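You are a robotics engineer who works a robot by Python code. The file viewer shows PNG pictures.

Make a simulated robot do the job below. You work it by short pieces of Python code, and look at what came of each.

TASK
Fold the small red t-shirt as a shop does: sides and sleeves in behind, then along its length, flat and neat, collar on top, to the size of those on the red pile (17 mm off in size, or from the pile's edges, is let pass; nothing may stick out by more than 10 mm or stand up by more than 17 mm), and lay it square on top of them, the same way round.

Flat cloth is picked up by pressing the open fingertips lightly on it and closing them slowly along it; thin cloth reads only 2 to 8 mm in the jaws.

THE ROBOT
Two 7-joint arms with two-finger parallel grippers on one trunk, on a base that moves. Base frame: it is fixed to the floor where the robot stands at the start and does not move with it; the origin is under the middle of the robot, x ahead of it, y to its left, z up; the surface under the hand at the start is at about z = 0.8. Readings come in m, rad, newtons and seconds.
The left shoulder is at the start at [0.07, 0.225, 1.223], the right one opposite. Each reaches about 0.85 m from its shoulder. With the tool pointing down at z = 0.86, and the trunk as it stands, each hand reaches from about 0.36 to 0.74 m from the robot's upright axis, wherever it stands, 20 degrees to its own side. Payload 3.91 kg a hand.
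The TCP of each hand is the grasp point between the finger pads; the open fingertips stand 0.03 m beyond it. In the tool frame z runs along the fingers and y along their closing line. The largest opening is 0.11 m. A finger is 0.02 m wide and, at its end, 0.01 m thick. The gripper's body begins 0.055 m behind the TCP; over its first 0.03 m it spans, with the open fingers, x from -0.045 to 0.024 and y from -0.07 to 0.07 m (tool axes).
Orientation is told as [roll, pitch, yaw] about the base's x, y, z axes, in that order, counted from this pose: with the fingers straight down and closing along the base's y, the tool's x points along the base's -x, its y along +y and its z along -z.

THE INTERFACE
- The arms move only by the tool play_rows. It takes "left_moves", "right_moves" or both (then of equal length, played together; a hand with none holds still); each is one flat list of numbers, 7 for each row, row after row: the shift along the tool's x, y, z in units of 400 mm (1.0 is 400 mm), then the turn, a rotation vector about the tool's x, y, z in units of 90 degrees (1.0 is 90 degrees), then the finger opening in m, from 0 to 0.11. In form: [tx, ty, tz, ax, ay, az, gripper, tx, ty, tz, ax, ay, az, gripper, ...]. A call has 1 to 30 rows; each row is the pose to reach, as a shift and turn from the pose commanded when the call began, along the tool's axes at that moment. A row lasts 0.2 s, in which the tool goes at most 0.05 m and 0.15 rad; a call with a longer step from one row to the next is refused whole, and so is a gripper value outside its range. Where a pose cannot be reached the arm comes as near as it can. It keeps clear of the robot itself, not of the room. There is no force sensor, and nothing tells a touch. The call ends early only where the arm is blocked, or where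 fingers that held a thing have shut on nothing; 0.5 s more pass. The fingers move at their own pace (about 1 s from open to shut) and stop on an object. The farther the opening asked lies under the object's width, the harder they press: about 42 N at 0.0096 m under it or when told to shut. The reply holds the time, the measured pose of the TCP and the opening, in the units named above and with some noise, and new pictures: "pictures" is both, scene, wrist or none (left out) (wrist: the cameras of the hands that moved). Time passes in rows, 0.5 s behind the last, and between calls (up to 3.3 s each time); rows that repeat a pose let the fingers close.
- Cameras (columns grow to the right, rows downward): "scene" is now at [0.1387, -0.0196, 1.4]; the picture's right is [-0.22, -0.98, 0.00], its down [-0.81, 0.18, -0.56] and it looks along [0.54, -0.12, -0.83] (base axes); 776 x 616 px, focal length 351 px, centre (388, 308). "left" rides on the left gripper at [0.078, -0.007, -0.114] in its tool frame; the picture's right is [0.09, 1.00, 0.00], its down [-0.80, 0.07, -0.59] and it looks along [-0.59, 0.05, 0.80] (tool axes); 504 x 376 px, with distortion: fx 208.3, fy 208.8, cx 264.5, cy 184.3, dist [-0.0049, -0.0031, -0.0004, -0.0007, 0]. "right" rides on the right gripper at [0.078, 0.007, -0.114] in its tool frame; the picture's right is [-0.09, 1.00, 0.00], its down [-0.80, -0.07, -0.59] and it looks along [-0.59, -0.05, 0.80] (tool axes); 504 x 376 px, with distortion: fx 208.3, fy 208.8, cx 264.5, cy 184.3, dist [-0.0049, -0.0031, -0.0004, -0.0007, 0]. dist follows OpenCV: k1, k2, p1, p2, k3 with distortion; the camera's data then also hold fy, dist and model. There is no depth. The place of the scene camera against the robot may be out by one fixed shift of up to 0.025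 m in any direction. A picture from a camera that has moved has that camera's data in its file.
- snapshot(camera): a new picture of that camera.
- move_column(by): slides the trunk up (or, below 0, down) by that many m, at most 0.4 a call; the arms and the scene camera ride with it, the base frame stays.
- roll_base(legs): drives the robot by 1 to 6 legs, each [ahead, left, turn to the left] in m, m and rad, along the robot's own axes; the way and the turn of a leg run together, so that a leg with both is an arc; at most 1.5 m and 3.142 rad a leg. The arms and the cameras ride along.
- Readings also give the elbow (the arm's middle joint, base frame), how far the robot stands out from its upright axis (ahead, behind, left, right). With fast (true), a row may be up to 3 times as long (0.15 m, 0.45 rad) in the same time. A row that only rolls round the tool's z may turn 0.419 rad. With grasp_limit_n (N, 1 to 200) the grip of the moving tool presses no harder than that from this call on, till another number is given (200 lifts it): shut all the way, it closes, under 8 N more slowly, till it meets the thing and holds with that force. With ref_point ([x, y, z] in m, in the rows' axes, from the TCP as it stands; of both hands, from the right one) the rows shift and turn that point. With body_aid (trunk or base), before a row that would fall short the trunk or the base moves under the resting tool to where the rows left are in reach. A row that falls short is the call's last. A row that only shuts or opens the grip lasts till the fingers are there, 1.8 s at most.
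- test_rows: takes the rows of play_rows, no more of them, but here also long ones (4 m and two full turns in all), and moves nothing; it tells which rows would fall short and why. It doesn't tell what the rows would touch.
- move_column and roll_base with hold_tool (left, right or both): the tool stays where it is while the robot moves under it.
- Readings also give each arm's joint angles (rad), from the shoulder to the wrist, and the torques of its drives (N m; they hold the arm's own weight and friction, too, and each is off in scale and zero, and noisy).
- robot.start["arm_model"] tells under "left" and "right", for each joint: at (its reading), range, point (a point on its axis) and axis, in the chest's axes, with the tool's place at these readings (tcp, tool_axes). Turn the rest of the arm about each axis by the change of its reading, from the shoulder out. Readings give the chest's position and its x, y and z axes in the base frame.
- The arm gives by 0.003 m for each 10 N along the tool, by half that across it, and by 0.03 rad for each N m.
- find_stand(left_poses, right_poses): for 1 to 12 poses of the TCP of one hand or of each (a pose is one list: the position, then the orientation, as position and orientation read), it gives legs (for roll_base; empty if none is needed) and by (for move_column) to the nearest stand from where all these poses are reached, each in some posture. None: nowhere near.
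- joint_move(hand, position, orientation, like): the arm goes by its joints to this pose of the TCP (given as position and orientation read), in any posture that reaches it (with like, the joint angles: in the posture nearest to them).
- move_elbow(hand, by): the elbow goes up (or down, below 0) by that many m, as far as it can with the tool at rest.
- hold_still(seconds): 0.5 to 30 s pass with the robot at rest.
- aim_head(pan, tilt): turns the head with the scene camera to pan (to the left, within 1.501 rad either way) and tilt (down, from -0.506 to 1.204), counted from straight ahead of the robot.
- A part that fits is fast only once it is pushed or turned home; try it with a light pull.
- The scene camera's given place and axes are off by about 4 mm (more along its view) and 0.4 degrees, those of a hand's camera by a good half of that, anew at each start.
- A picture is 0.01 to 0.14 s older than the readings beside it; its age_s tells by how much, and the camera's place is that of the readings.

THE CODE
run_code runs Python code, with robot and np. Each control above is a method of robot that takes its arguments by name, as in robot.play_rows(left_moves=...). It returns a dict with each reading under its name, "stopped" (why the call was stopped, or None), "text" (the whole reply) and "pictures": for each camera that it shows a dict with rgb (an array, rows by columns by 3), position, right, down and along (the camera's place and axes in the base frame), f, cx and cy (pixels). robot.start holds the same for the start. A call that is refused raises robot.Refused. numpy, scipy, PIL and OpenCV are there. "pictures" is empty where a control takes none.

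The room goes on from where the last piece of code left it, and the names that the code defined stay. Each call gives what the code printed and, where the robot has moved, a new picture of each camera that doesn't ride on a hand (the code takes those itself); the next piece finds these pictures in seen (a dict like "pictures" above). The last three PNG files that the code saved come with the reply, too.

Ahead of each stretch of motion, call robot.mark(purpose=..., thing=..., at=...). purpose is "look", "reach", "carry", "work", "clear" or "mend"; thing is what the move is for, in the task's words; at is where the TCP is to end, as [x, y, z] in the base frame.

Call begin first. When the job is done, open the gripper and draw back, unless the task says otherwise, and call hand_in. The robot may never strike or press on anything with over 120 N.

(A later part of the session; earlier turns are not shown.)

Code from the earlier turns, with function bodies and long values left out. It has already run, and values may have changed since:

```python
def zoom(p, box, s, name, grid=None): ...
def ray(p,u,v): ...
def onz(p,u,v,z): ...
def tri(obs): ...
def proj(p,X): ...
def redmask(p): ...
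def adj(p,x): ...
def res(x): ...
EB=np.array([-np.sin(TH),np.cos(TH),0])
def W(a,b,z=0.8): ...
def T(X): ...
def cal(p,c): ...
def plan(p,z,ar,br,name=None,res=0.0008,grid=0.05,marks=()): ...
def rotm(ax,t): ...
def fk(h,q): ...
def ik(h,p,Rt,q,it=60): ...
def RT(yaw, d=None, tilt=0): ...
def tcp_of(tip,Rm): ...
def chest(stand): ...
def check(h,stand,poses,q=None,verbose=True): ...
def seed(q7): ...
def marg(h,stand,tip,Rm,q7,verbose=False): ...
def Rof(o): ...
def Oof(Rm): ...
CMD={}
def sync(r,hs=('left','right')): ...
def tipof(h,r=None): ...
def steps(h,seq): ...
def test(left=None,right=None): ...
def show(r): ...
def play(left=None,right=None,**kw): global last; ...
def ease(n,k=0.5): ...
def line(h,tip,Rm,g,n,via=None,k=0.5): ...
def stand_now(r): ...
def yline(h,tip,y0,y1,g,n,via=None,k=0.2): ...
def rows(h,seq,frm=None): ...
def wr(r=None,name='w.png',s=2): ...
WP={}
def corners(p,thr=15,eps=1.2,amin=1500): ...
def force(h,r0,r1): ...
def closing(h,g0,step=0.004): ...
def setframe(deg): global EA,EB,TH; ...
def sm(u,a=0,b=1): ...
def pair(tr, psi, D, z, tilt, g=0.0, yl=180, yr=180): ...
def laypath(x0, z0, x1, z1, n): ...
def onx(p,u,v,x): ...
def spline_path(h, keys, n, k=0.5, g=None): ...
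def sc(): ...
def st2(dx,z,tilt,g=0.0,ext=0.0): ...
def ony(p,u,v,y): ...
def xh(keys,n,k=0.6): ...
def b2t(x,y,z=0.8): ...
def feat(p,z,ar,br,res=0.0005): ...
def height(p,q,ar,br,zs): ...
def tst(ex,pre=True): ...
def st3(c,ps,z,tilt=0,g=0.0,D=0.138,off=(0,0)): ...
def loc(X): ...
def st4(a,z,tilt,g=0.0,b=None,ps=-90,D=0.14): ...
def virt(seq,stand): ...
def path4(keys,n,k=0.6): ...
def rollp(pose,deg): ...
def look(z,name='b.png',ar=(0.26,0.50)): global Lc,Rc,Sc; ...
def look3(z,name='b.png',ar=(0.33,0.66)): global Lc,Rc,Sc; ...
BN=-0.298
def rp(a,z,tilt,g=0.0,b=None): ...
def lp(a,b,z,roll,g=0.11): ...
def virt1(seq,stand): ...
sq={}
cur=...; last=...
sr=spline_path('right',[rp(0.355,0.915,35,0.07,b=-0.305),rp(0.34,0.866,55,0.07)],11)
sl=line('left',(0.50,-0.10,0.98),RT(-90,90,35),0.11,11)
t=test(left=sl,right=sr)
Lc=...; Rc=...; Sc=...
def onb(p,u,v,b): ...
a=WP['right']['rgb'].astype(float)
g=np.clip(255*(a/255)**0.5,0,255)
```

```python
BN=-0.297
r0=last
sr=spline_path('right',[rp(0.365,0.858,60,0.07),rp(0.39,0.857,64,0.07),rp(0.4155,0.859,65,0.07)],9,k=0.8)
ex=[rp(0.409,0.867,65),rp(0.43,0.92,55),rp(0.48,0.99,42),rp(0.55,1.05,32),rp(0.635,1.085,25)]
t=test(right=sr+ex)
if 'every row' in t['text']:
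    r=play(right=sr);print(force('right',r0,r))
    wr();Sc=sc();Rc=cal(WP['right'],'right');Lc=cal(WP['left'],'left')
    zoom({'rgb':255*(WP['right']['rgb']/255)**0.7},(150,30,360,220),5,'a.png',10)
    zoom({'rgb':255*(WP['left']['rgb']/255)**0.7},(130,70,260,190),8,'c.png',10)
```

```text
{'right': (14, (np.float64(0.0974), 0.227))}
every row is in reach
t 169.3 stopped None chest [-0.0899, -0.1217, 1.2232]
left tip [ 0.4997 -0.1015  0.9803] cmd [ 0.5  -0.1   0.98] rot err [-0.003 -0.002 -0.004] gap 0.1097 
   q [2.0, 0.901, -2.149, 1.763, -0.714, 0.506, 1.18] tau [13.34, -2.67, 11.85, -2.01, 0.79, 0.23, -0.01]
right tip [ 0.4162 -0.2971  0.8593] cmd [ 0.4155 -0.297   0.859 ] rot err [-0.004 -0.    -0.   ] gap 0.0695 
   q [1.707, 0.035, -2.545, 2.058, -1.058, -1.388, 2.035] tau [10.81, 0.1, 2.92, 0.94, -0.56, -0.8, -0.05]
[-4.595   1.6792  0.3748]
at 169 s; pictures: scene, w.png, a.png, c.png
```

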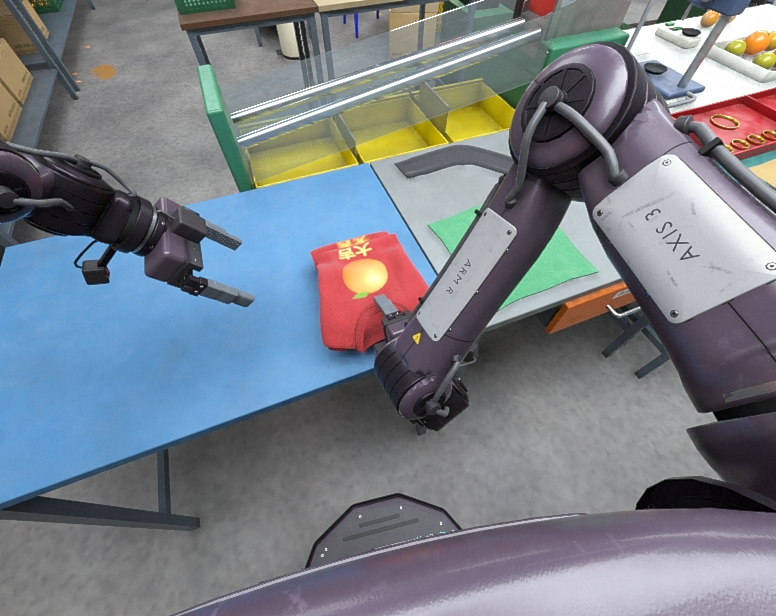

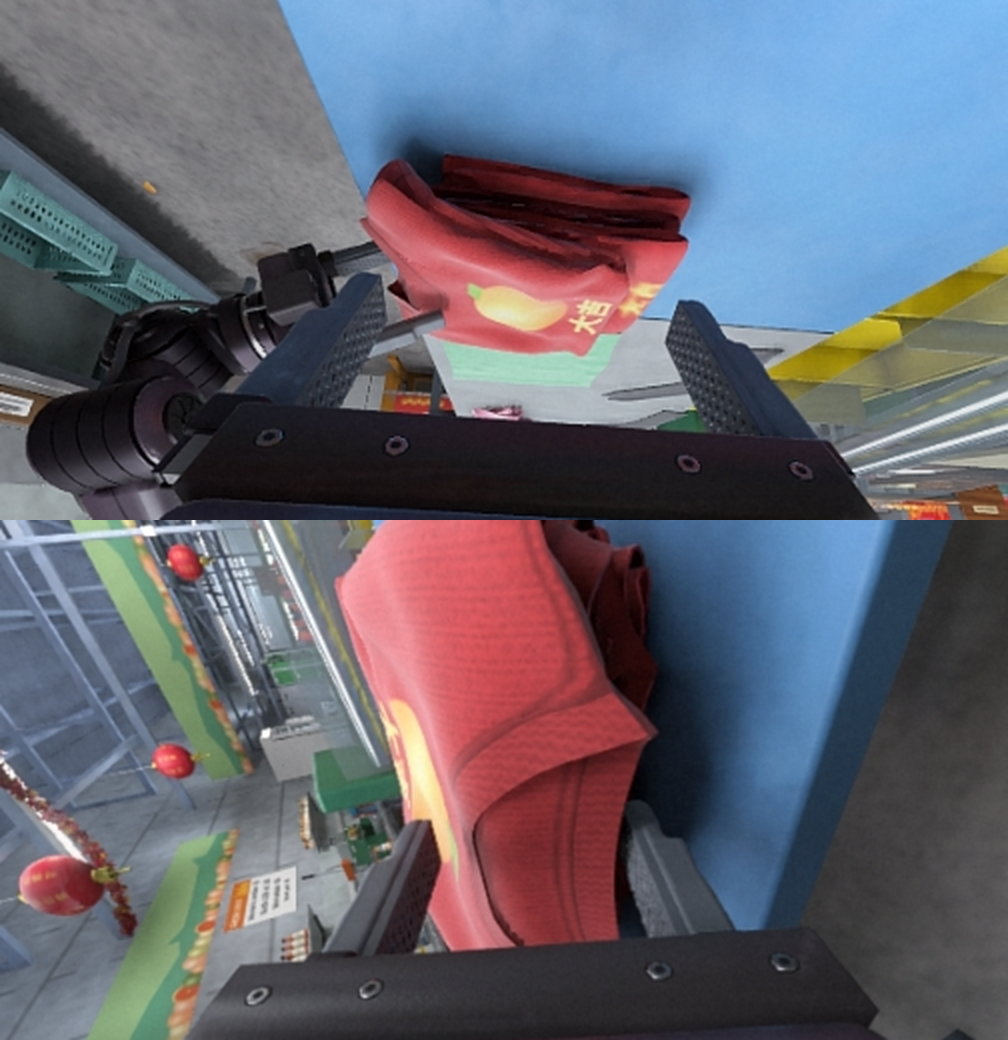

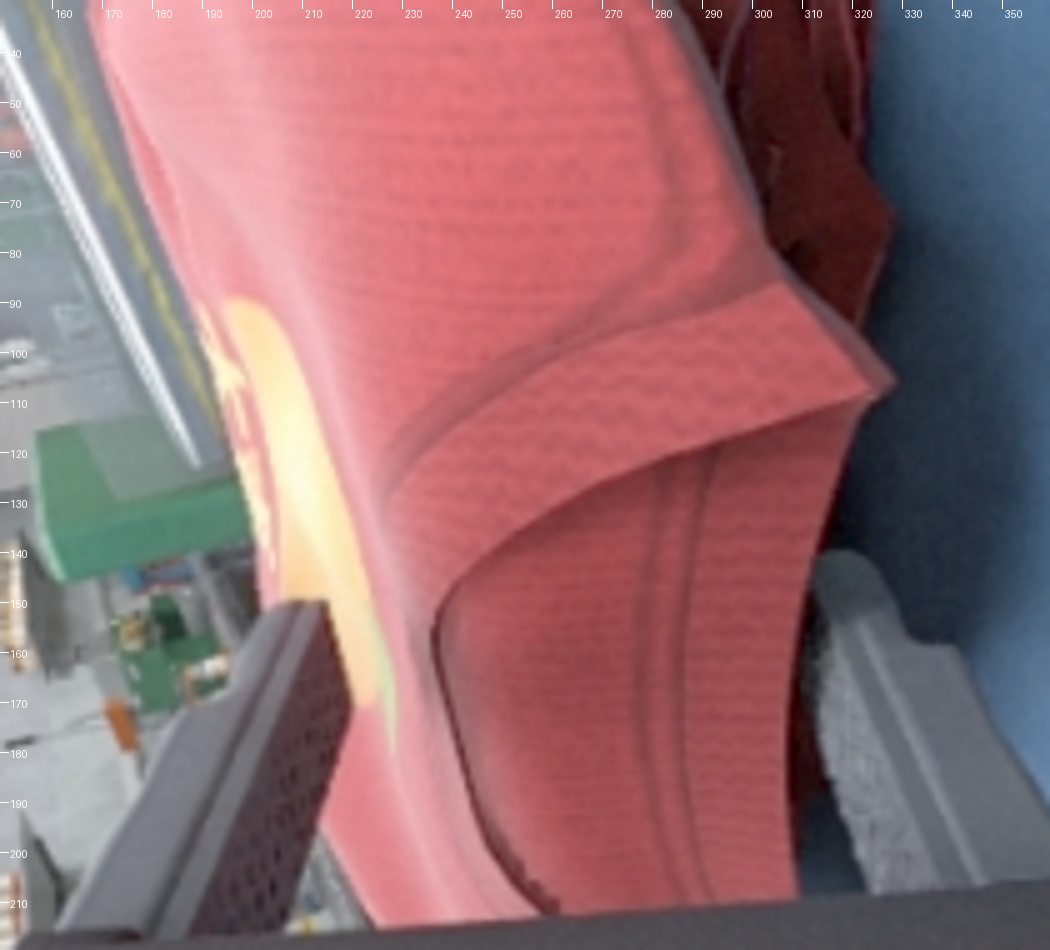

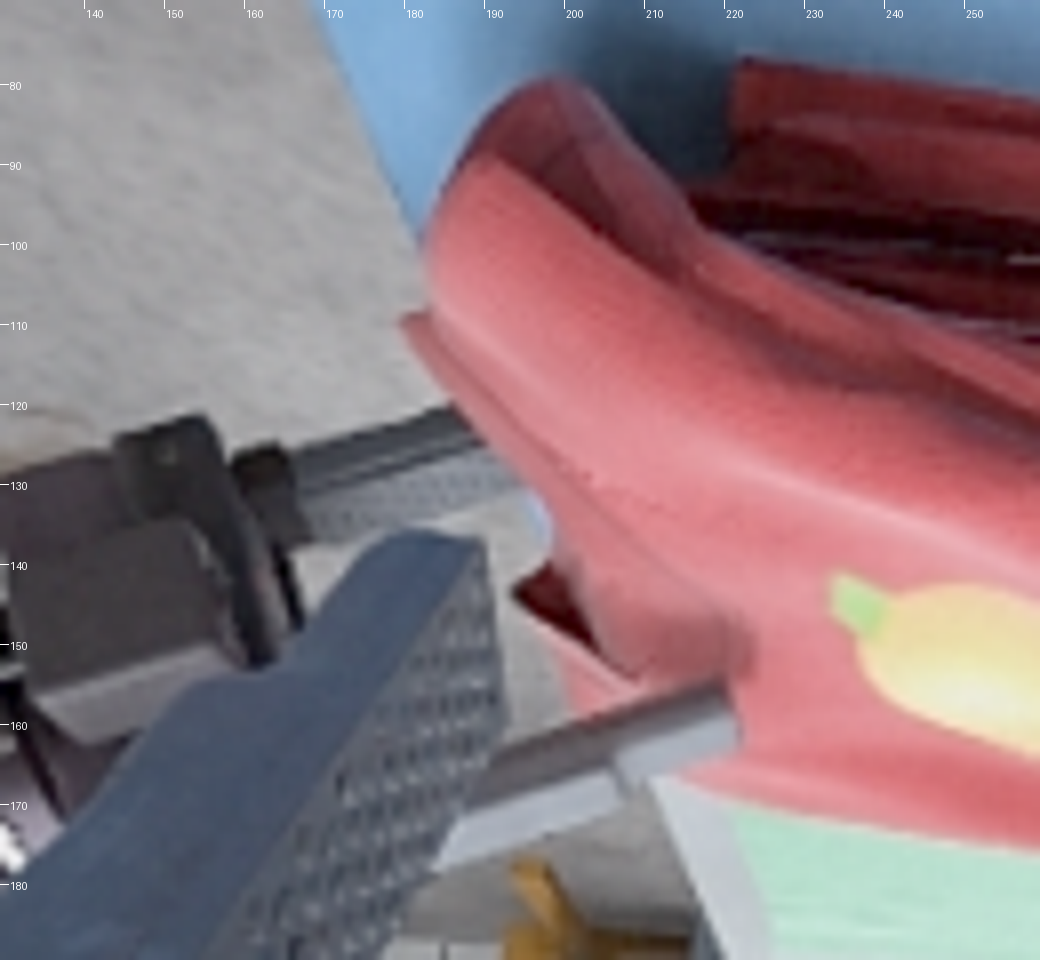

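```python
def cpose(ca,cz,g,tilt=65,gc=None):
    u=np.array([np.cos(np.radians(tilt)),np.sin(np.radians(tilt))])
    return rp(ca+u[0]*g/2,cz+u[1]*g/2,tilt,g if gc is None else gc)
sr=[cpose(*k) for k in[(0.399,0.831,0.066),(0.398,0.838,0.060),(0.398,0.846,0.054),(0.398,0.854,0.048),(0.398,0.862,0.042),(0.399,0.869,0.038),(0.403,0.872,0.034),(0.408,0.872,0.034),(0.413,0.872,0.031),(0.416,0.872,0.026),(0.417,0.872,0.020),(0.417,0.872,0.014)]]
sr+=[cpose(0.417,0.872,0.008,gc=0),cpose(0.417,0.873,0.004,gc=0),cpose(0.417,0.875,0.003,gc=0),cpose(0.417,0.877,0.003,gc=0)]
t=test(right=sr)
if 'every row' in t['text']:
    r=play(right=sr)
    wr();Sc=sc();Rc=cal(WP['right'],'right');Lc=cal(WP['left'],'left')
    zoom({'rgb':255*(WP['right']['rgb']/255)**0.7},(150,0,360,220),5,'a.png',10)
    zoom({'rgb':255*(WP['left']['rgb']/255)**0.7},(130,70,260,190),8,'c.png',10)
```

```text
{'right': (16, (np.float64(0.0054), 0.0))}
every row is in reach
t 172.9 stopped None chest [-0.0896, -0.1216, 1.2232]
left tip [ 0.4999 -0.1011  0.9801] cmd [ 0.5  -0.1   0.98] rot err [-0.003 -0.002 -0.004] gap 0.1097 
   q [2.0, 0.901, -2.149, 1.763, -0.714, 0.506, 1.18] tau [13.47, -1.87, 11.84, -1.35, 0.76, 0.12, 0.0]
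right tip [ 0.4192 -0.2975  0.8782] cmd [ 0.4176 -0.297   0.8784] rot err [-0.003 -0.003  0.003] gap 0.0078 
   q [1.765, 0.065, -2.522, 2.107, -1.049, -1.365, 2.007] tau [10.27, 0.17, 2.6, 1.43, -0.46, -0.69, -0.01]
at 173 s; pictures: scene, w.png, a.png, c.png
```

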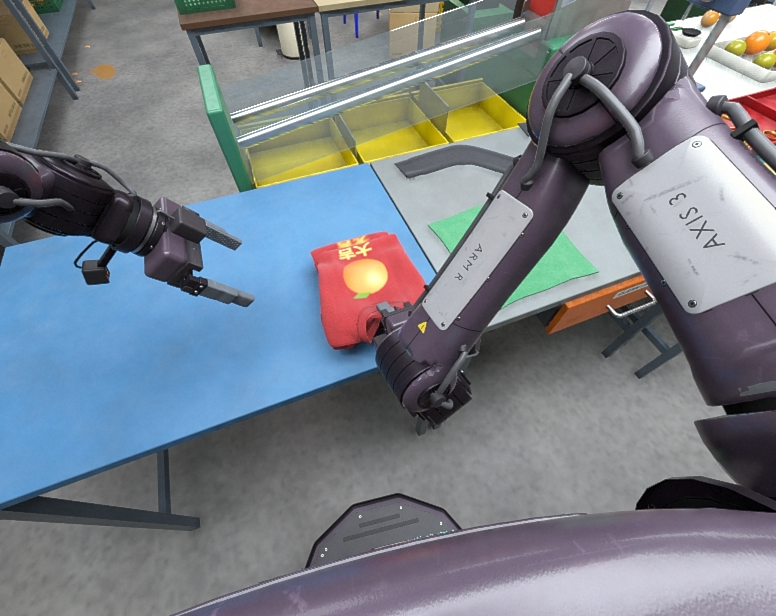

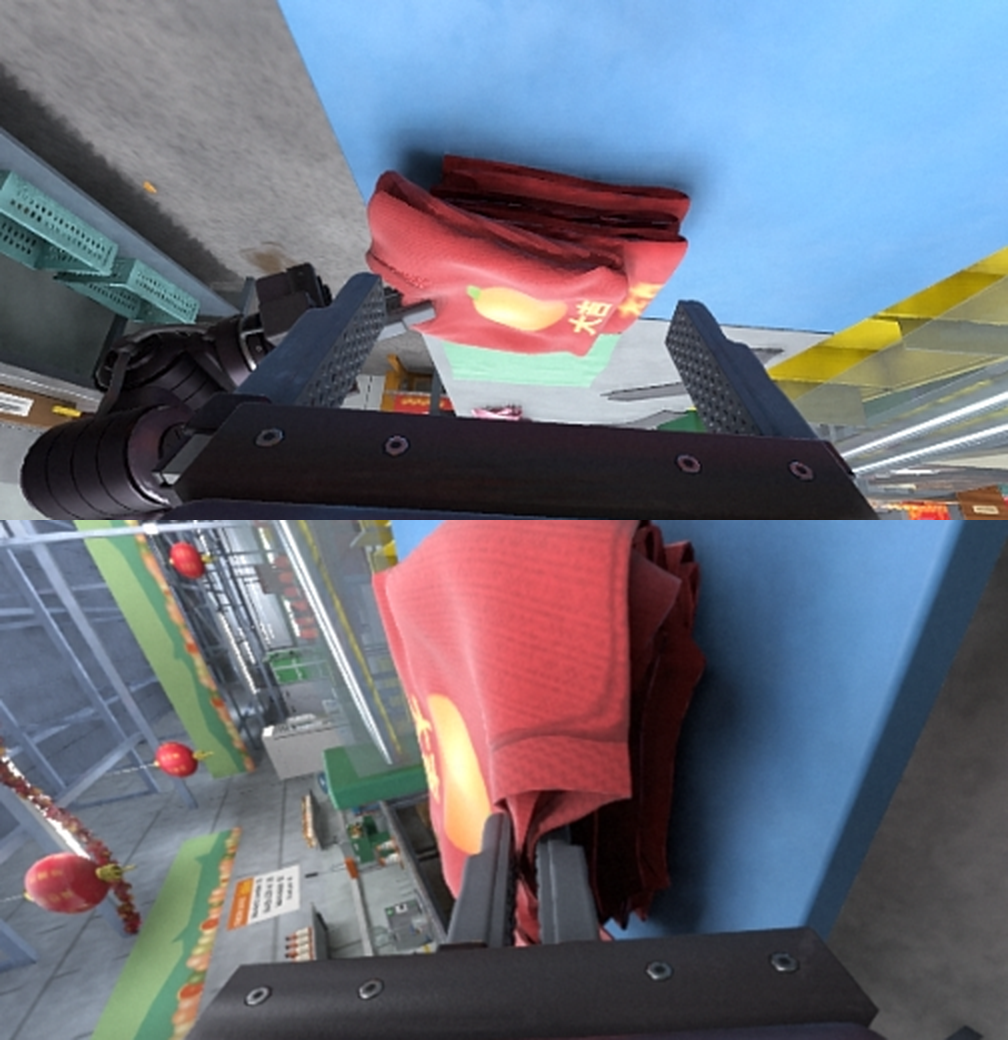

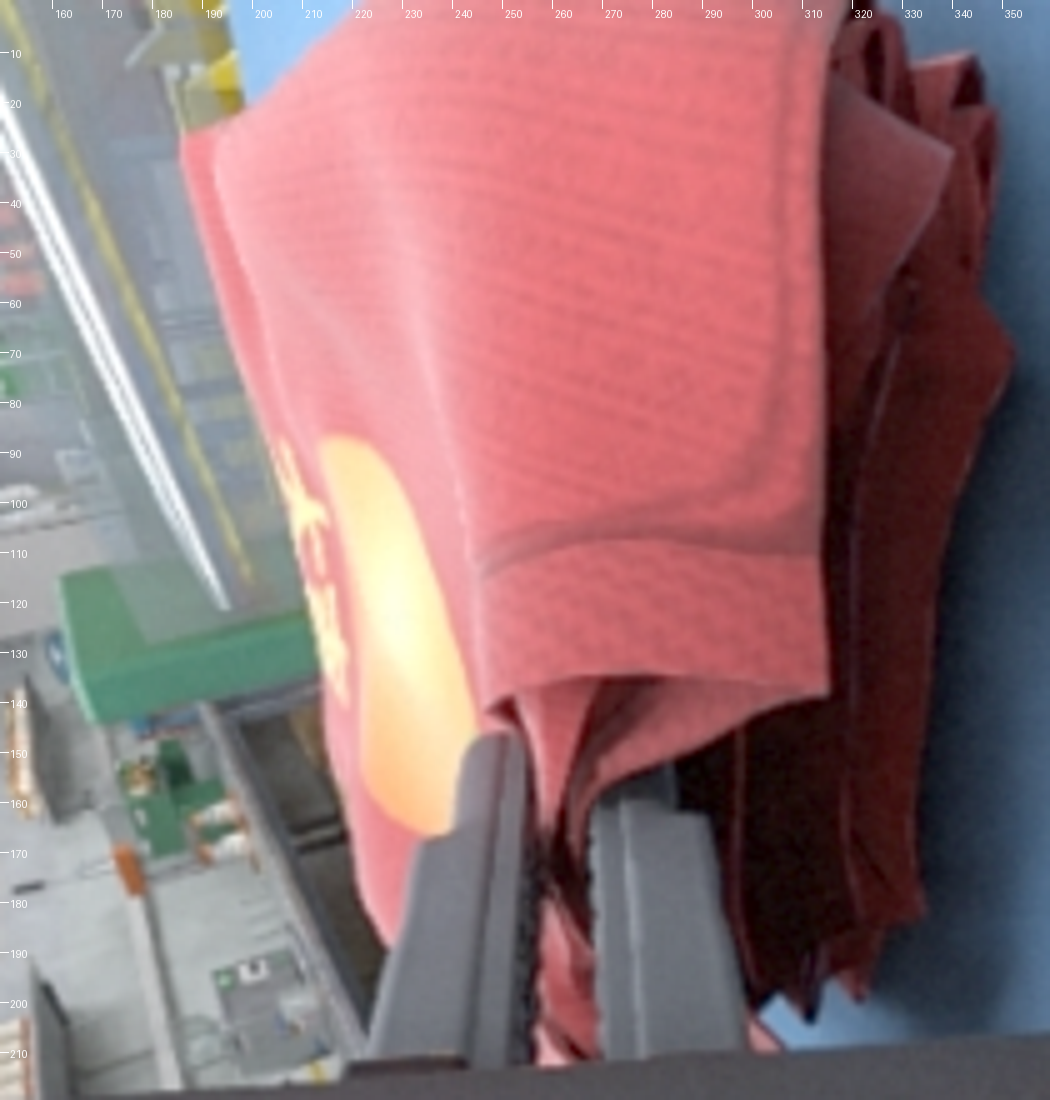

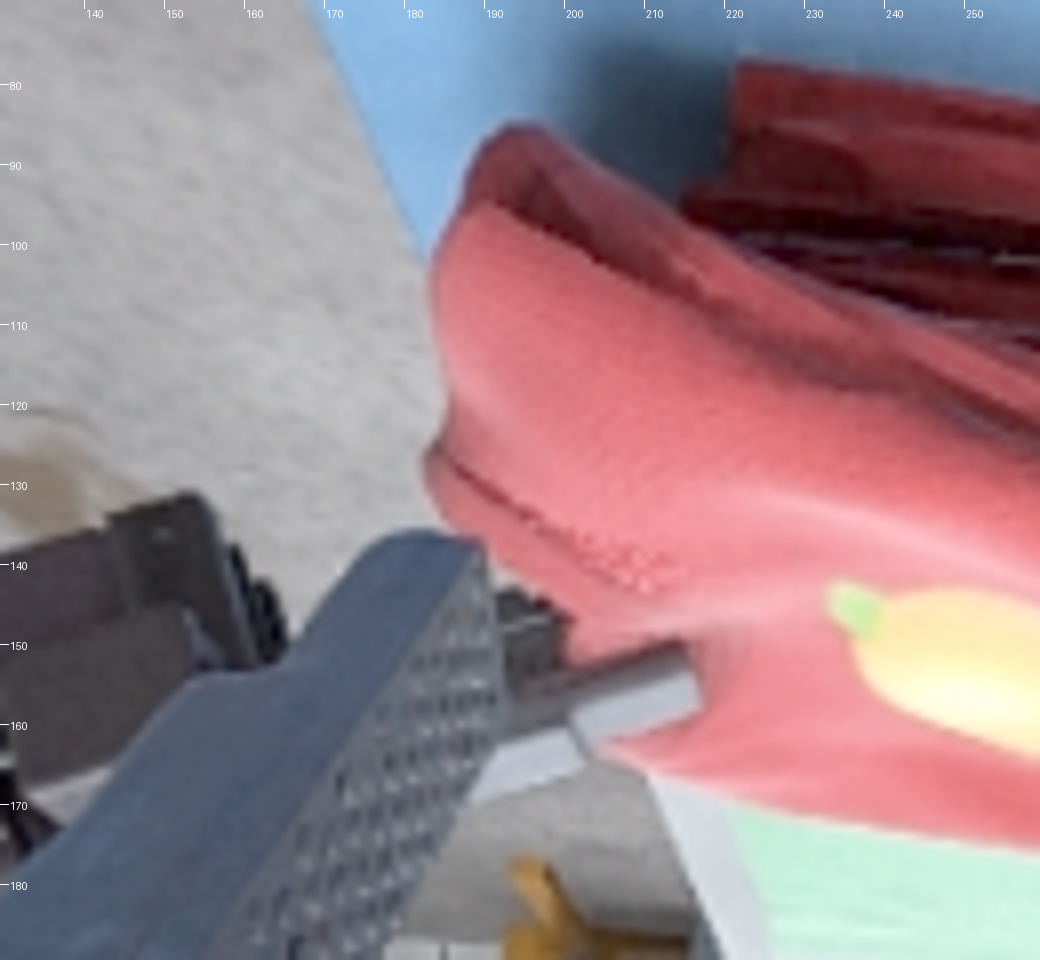

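```python
sr=spline_path('right',[rp(0.445,0.925,55),rp(0.495,0.985,43),rp(0.555,1.04,32),rp(0.61,1.07,25),rp(0.63,1.075,24)],16,k=0.7,g=0)
t=test(right=sr)
if 'every row' in t['text']:
    robot.mark(purpose="mend",thing="small red t-shirt: let the side flaps drop back in",at=tcp_of(W(*sr[-1][0]),sr[-1][1]).round(3).tolist())
    r=play(right=sr)
    wr();Sc=sc();Rc=cal(WP['right'],'right');Lc=cal(WP['left'],'left')
    zoom(Sc,(290,140,470,350),5,'a.png',10)
```

```text
{'right': (16, (np.float64(0.0278), 0.066))}
every row is in reach
t 176.6 stopped None chest [-0.0887, -0.1221, 1.2237]
left tip [ 0.5002 -0.1013  0.9802] cmd [ 0.5  -0.1   0.98] rot err [-0.003 -0.002 -0.004] gap 0.1097 
   q [2.0, 0.902, -2.149, 1.766, -0.714, 0.504, 1.18] tau [13.64, -2.28, 11.9, -1.36, 0.76, 0.2, -0.01]
right tip [ 0.6303 -0.2964  1.0745] cmd [ 0.63  -0.297  1.075] rot err [ 0.002 -0.001 -0.   ] gap 0.0075 
   q [2.119, 0.089, -2.194, 1.114, -0.997, 0.405, 0.962] tau [15.26, 2.98, 4.22, -3.34, 0.57, -0.46, 0.01]
at 178 s; pictures: scene, w.png, a.png
```

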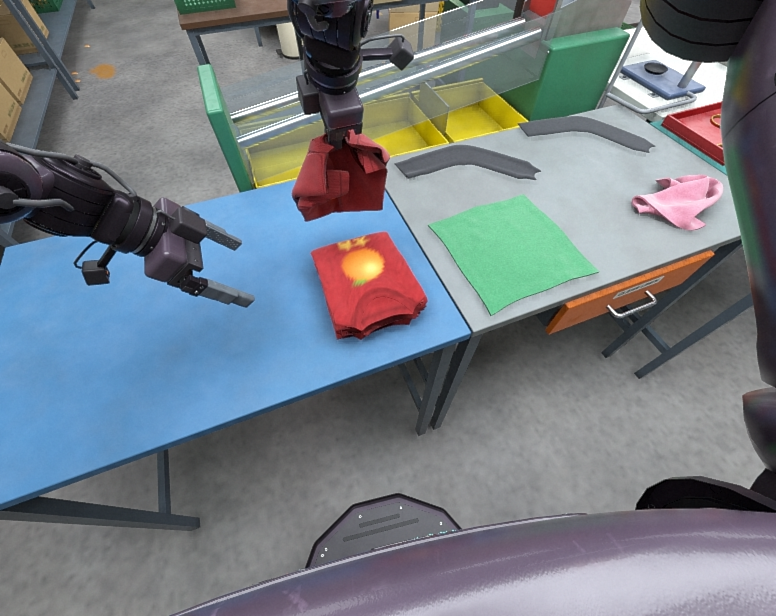

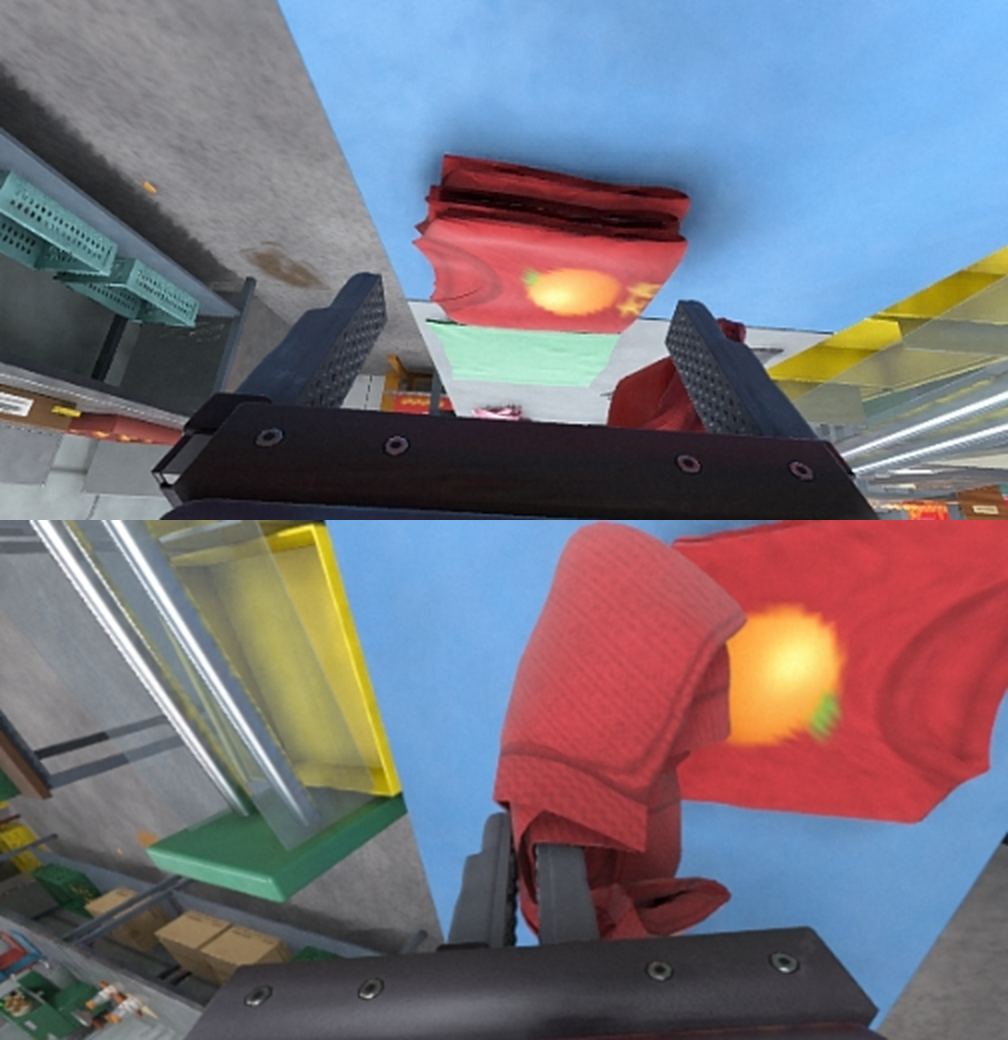

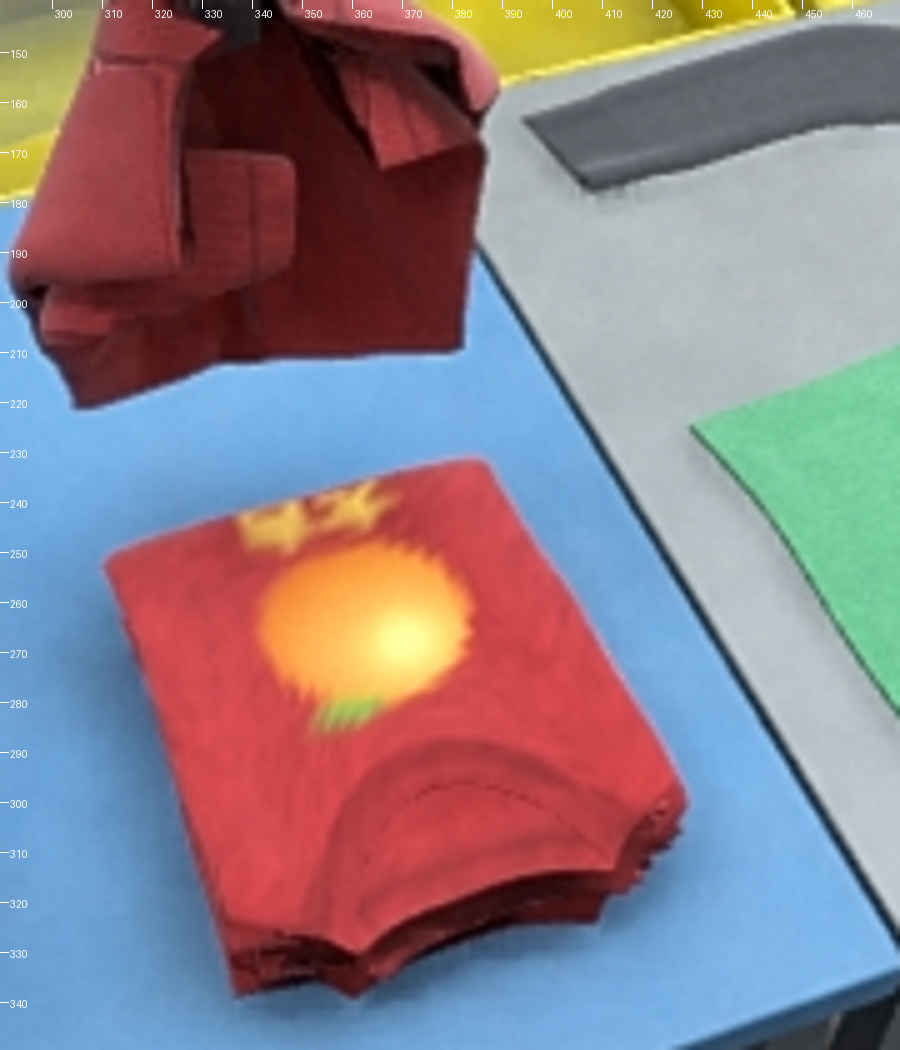

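```python
S2=[robot.snapshot(camera='scene')['pictures']['scene'] for _ in range(4)]
avg=np.mean([p['rgb'].astype(float) for p in S2],0)
zoom({'rgb':255*(avg/255)**0.65},(280,115,400,230),9,'a.png',10)
zoom({'rgb':255*(WP['right']['rgb']/255)**0.8},(225,0,390,215),5,'c.png',10)
for nm,obs in dict(shR=[(Rc,372,49),(Sc,389,157)],hemR=[(Rc,365,110),(Sc,366,173)],hemL=[(Rc,363,187),(Sc,348,172)]).items():
    x,e=tri(obs);print(nm,T(x),e)
```

```text
shR [ 0.5656 -0.3652  1.074 ] [0.0021, 0.0021]
hemR [ 0.5646 -0.3279  1.0552] [0.0004, 0.0004]
hemL [ 0.5538 -0.2906  1.0777] [0.0058, 0.0058]
at 178 s; pictures: a.png, c.png
```

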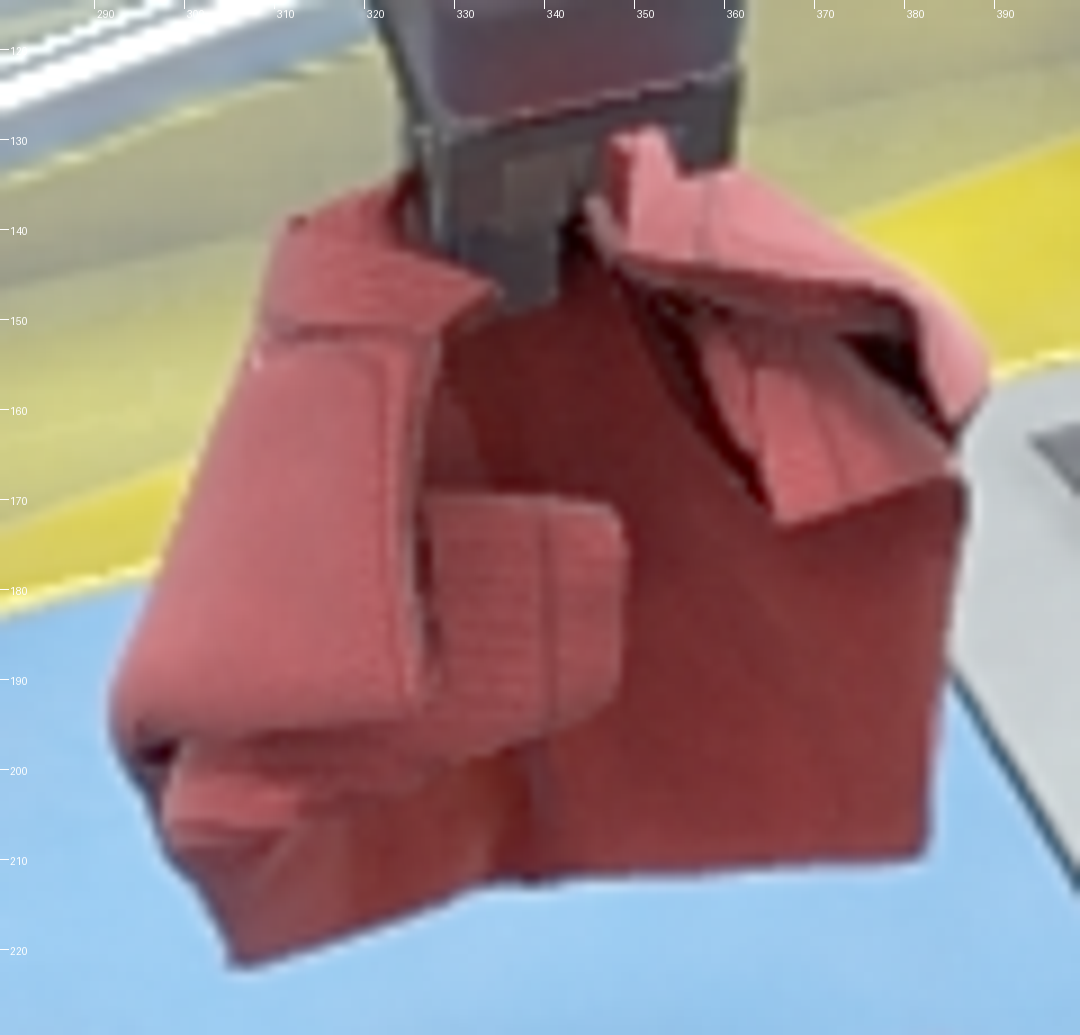

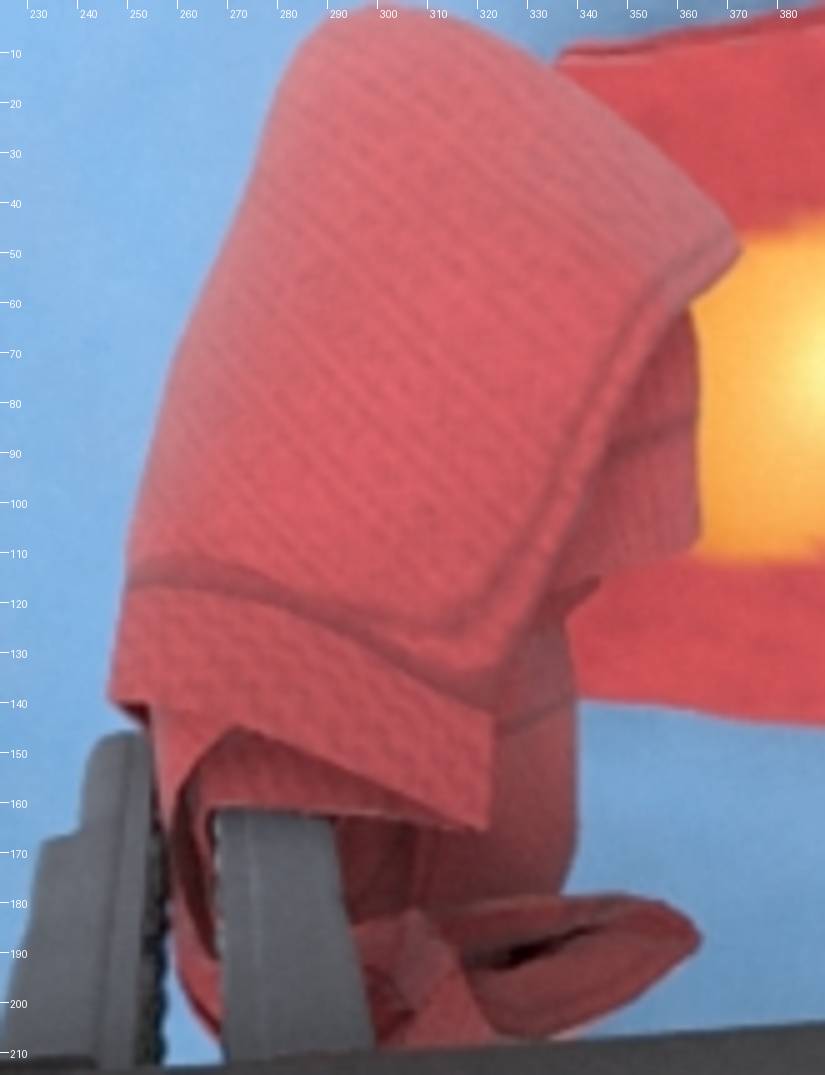

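```python
def Rz_(az,pitch,camup=True):
    # fingers point to azimuth az (deg, table frame), pitched down by pitch; closing line level
    return RT(az+(180 if camup else 0),az+180,90-pitch)
HP=np.array([0.50,-0.13,1.17])
sr=line('right',HP,RT(20,110,24),0,18,k=0.8)
sl=spline_path('left',[(np.array([0.42,0.02,1.06]),RT(-150,120,52),0.06),(np.array([0.36,-0.02,1.14]),Rz_(-35,20),0.06)],18,k=0.6)
t=test(left=sl,right=sr)
```

```text
{'left': (18, (np.float64(0.0222), 0.221)), 'right': (18, (np.float64(0.0191), 0.098))}
left hand would fall short: row 12, 13, 14, 15, 16, 17, 18 (row 12: joint 1, 4, 5 at its end (1 is at the shoulder); short by 0.007 m and 0.087 rad; the last pose is in reach with the trunk moved by -0.2 m; with body_aid the robot looks for a place from which the rows are in reach)
right hand would fall short: row 10, 11, 12, 13, 14, 15, 16, 17, 18 (row 10: the arm would meet the robot's body; short by 0.008 m and 0.035 rad; no clear posture reaches the last pose from here; it does with the base 0.071 m ahead and 0.071 to the left and the trunk moved by 0.15; it does with the tool turned by [0.367, -0.349, 0.157] rad about the base axes; with body_aid the robot looks for a place from which the rows are in reach)
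at 178 s; pictures: scene
```

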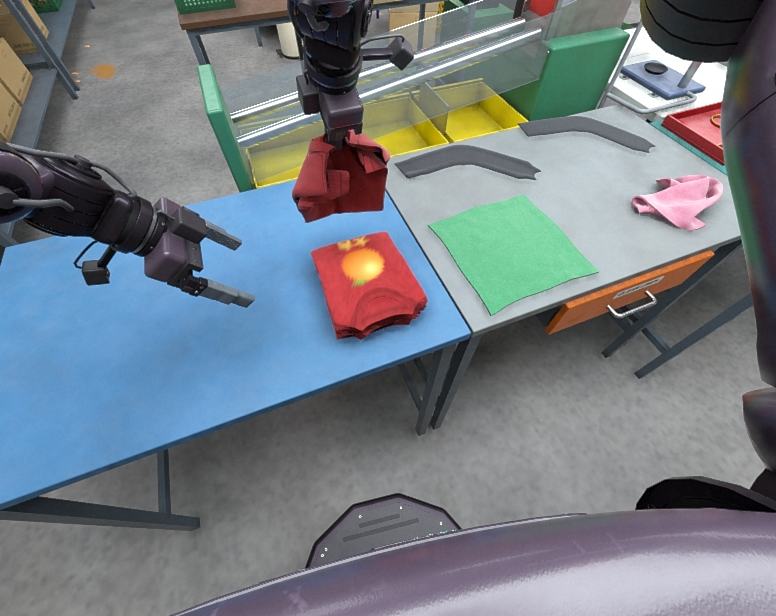

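```python
import inspect
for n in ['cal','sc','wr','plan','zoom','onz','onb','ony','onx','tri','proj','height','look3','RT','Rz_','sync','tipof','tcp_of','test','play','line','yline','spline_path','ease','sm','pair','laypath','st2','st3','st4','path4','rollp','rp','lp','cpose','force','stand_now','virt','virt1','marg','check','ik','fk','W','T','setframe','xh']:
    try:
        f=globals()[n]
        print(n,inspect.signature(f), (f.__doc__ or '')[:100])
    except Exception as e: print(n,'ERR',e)
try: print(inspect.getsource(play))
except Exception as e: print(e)
print(cur)
p=sc()
from PIL import Image
Image.fromarray(p['rgb']).resize((1552,1232),Image.LANCZOS).save('s.png')
wr()
```

```text
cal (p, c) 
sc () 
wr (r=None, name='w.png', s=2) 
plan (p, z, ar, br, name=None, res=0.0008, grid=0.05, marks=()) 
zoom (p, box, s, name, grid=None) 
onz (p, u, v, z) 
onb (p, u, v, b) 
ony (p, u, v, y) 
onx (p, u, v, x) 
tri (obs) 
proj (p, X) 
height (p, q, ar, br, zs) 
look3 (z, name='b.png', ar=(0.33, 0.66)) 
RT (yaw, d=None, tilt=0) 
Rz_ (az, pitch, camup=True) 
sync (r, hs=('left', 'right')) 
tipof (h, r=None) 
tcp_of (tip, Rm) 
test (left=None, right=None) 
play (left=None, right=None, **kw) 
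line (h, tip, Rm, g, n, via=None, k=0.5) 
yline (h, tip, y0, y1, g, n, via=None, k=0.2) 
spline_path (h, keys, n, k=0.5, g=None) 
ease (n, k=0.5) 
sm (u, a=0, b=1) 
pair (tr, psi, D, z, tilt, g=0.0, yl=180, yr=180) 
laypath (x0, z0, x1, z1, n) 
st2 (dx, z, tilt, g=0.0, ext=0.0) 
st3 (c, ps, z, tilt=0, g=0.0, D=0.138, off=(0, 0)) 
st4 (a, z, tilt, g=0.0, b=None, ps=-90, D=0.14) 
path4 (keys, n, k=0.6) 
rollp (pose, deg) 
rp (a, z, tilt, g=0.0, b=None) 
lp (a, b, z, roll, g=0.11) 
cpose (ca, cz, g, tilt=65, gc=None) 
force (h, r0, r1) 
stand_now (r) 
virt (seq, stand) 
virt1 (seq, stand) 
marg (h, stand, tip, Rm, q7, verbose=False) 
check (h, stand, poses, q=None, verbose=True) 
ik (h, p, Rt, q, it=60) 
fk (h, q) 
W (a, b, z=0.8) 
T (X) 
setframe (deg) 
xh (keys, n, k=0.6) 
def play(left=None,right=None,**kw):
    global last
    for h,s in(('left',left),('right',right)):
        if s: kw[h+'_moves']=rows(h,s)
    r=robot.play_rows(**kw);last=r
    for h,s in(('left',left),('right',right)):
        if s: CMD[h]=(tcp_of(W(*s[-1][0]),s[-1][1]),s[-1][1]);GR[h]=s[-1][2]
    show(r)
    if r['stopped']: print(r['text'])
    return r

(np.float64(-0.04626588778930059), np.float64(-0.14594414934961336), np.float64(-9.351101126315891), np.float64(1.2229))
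at 178 s; pictures: s.png, w.png
```

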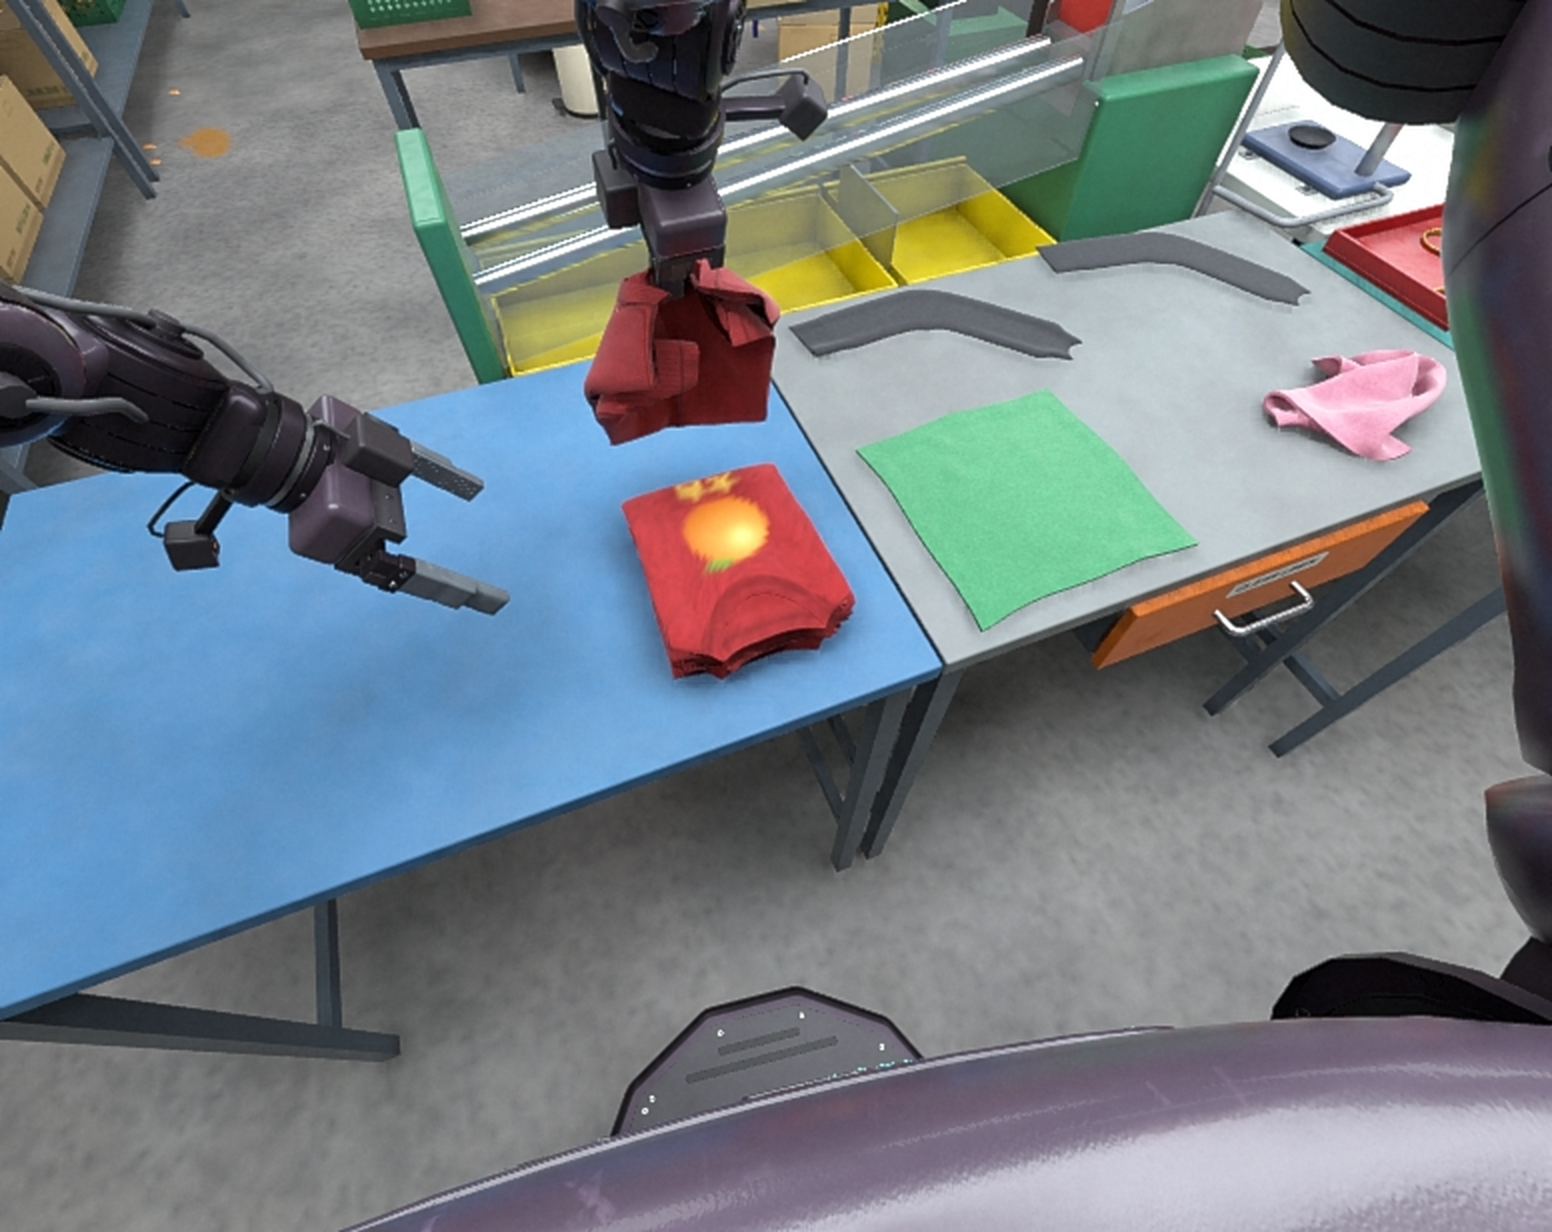

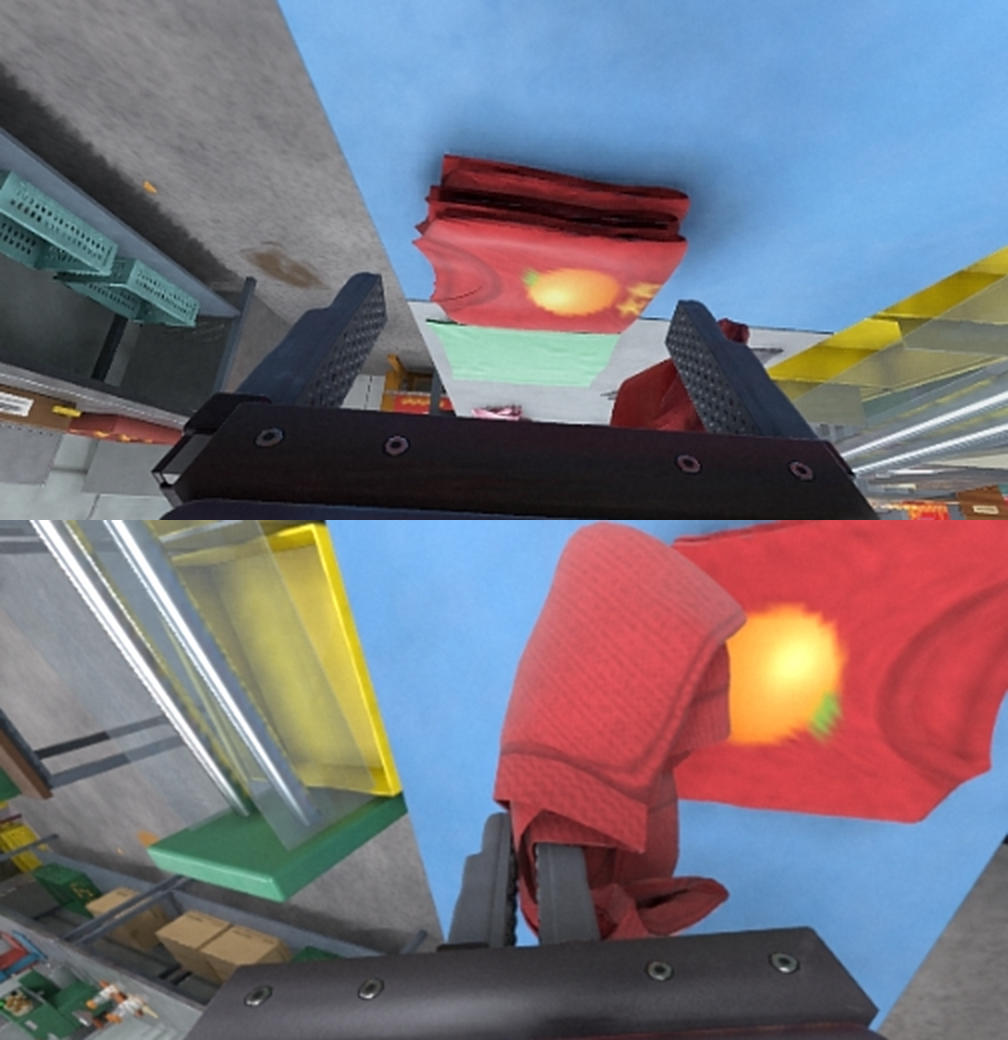

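```python
zoom(p,(270,100,410,240),8,'z.png')
```

```text
at 178 s; pictures: z.png
```

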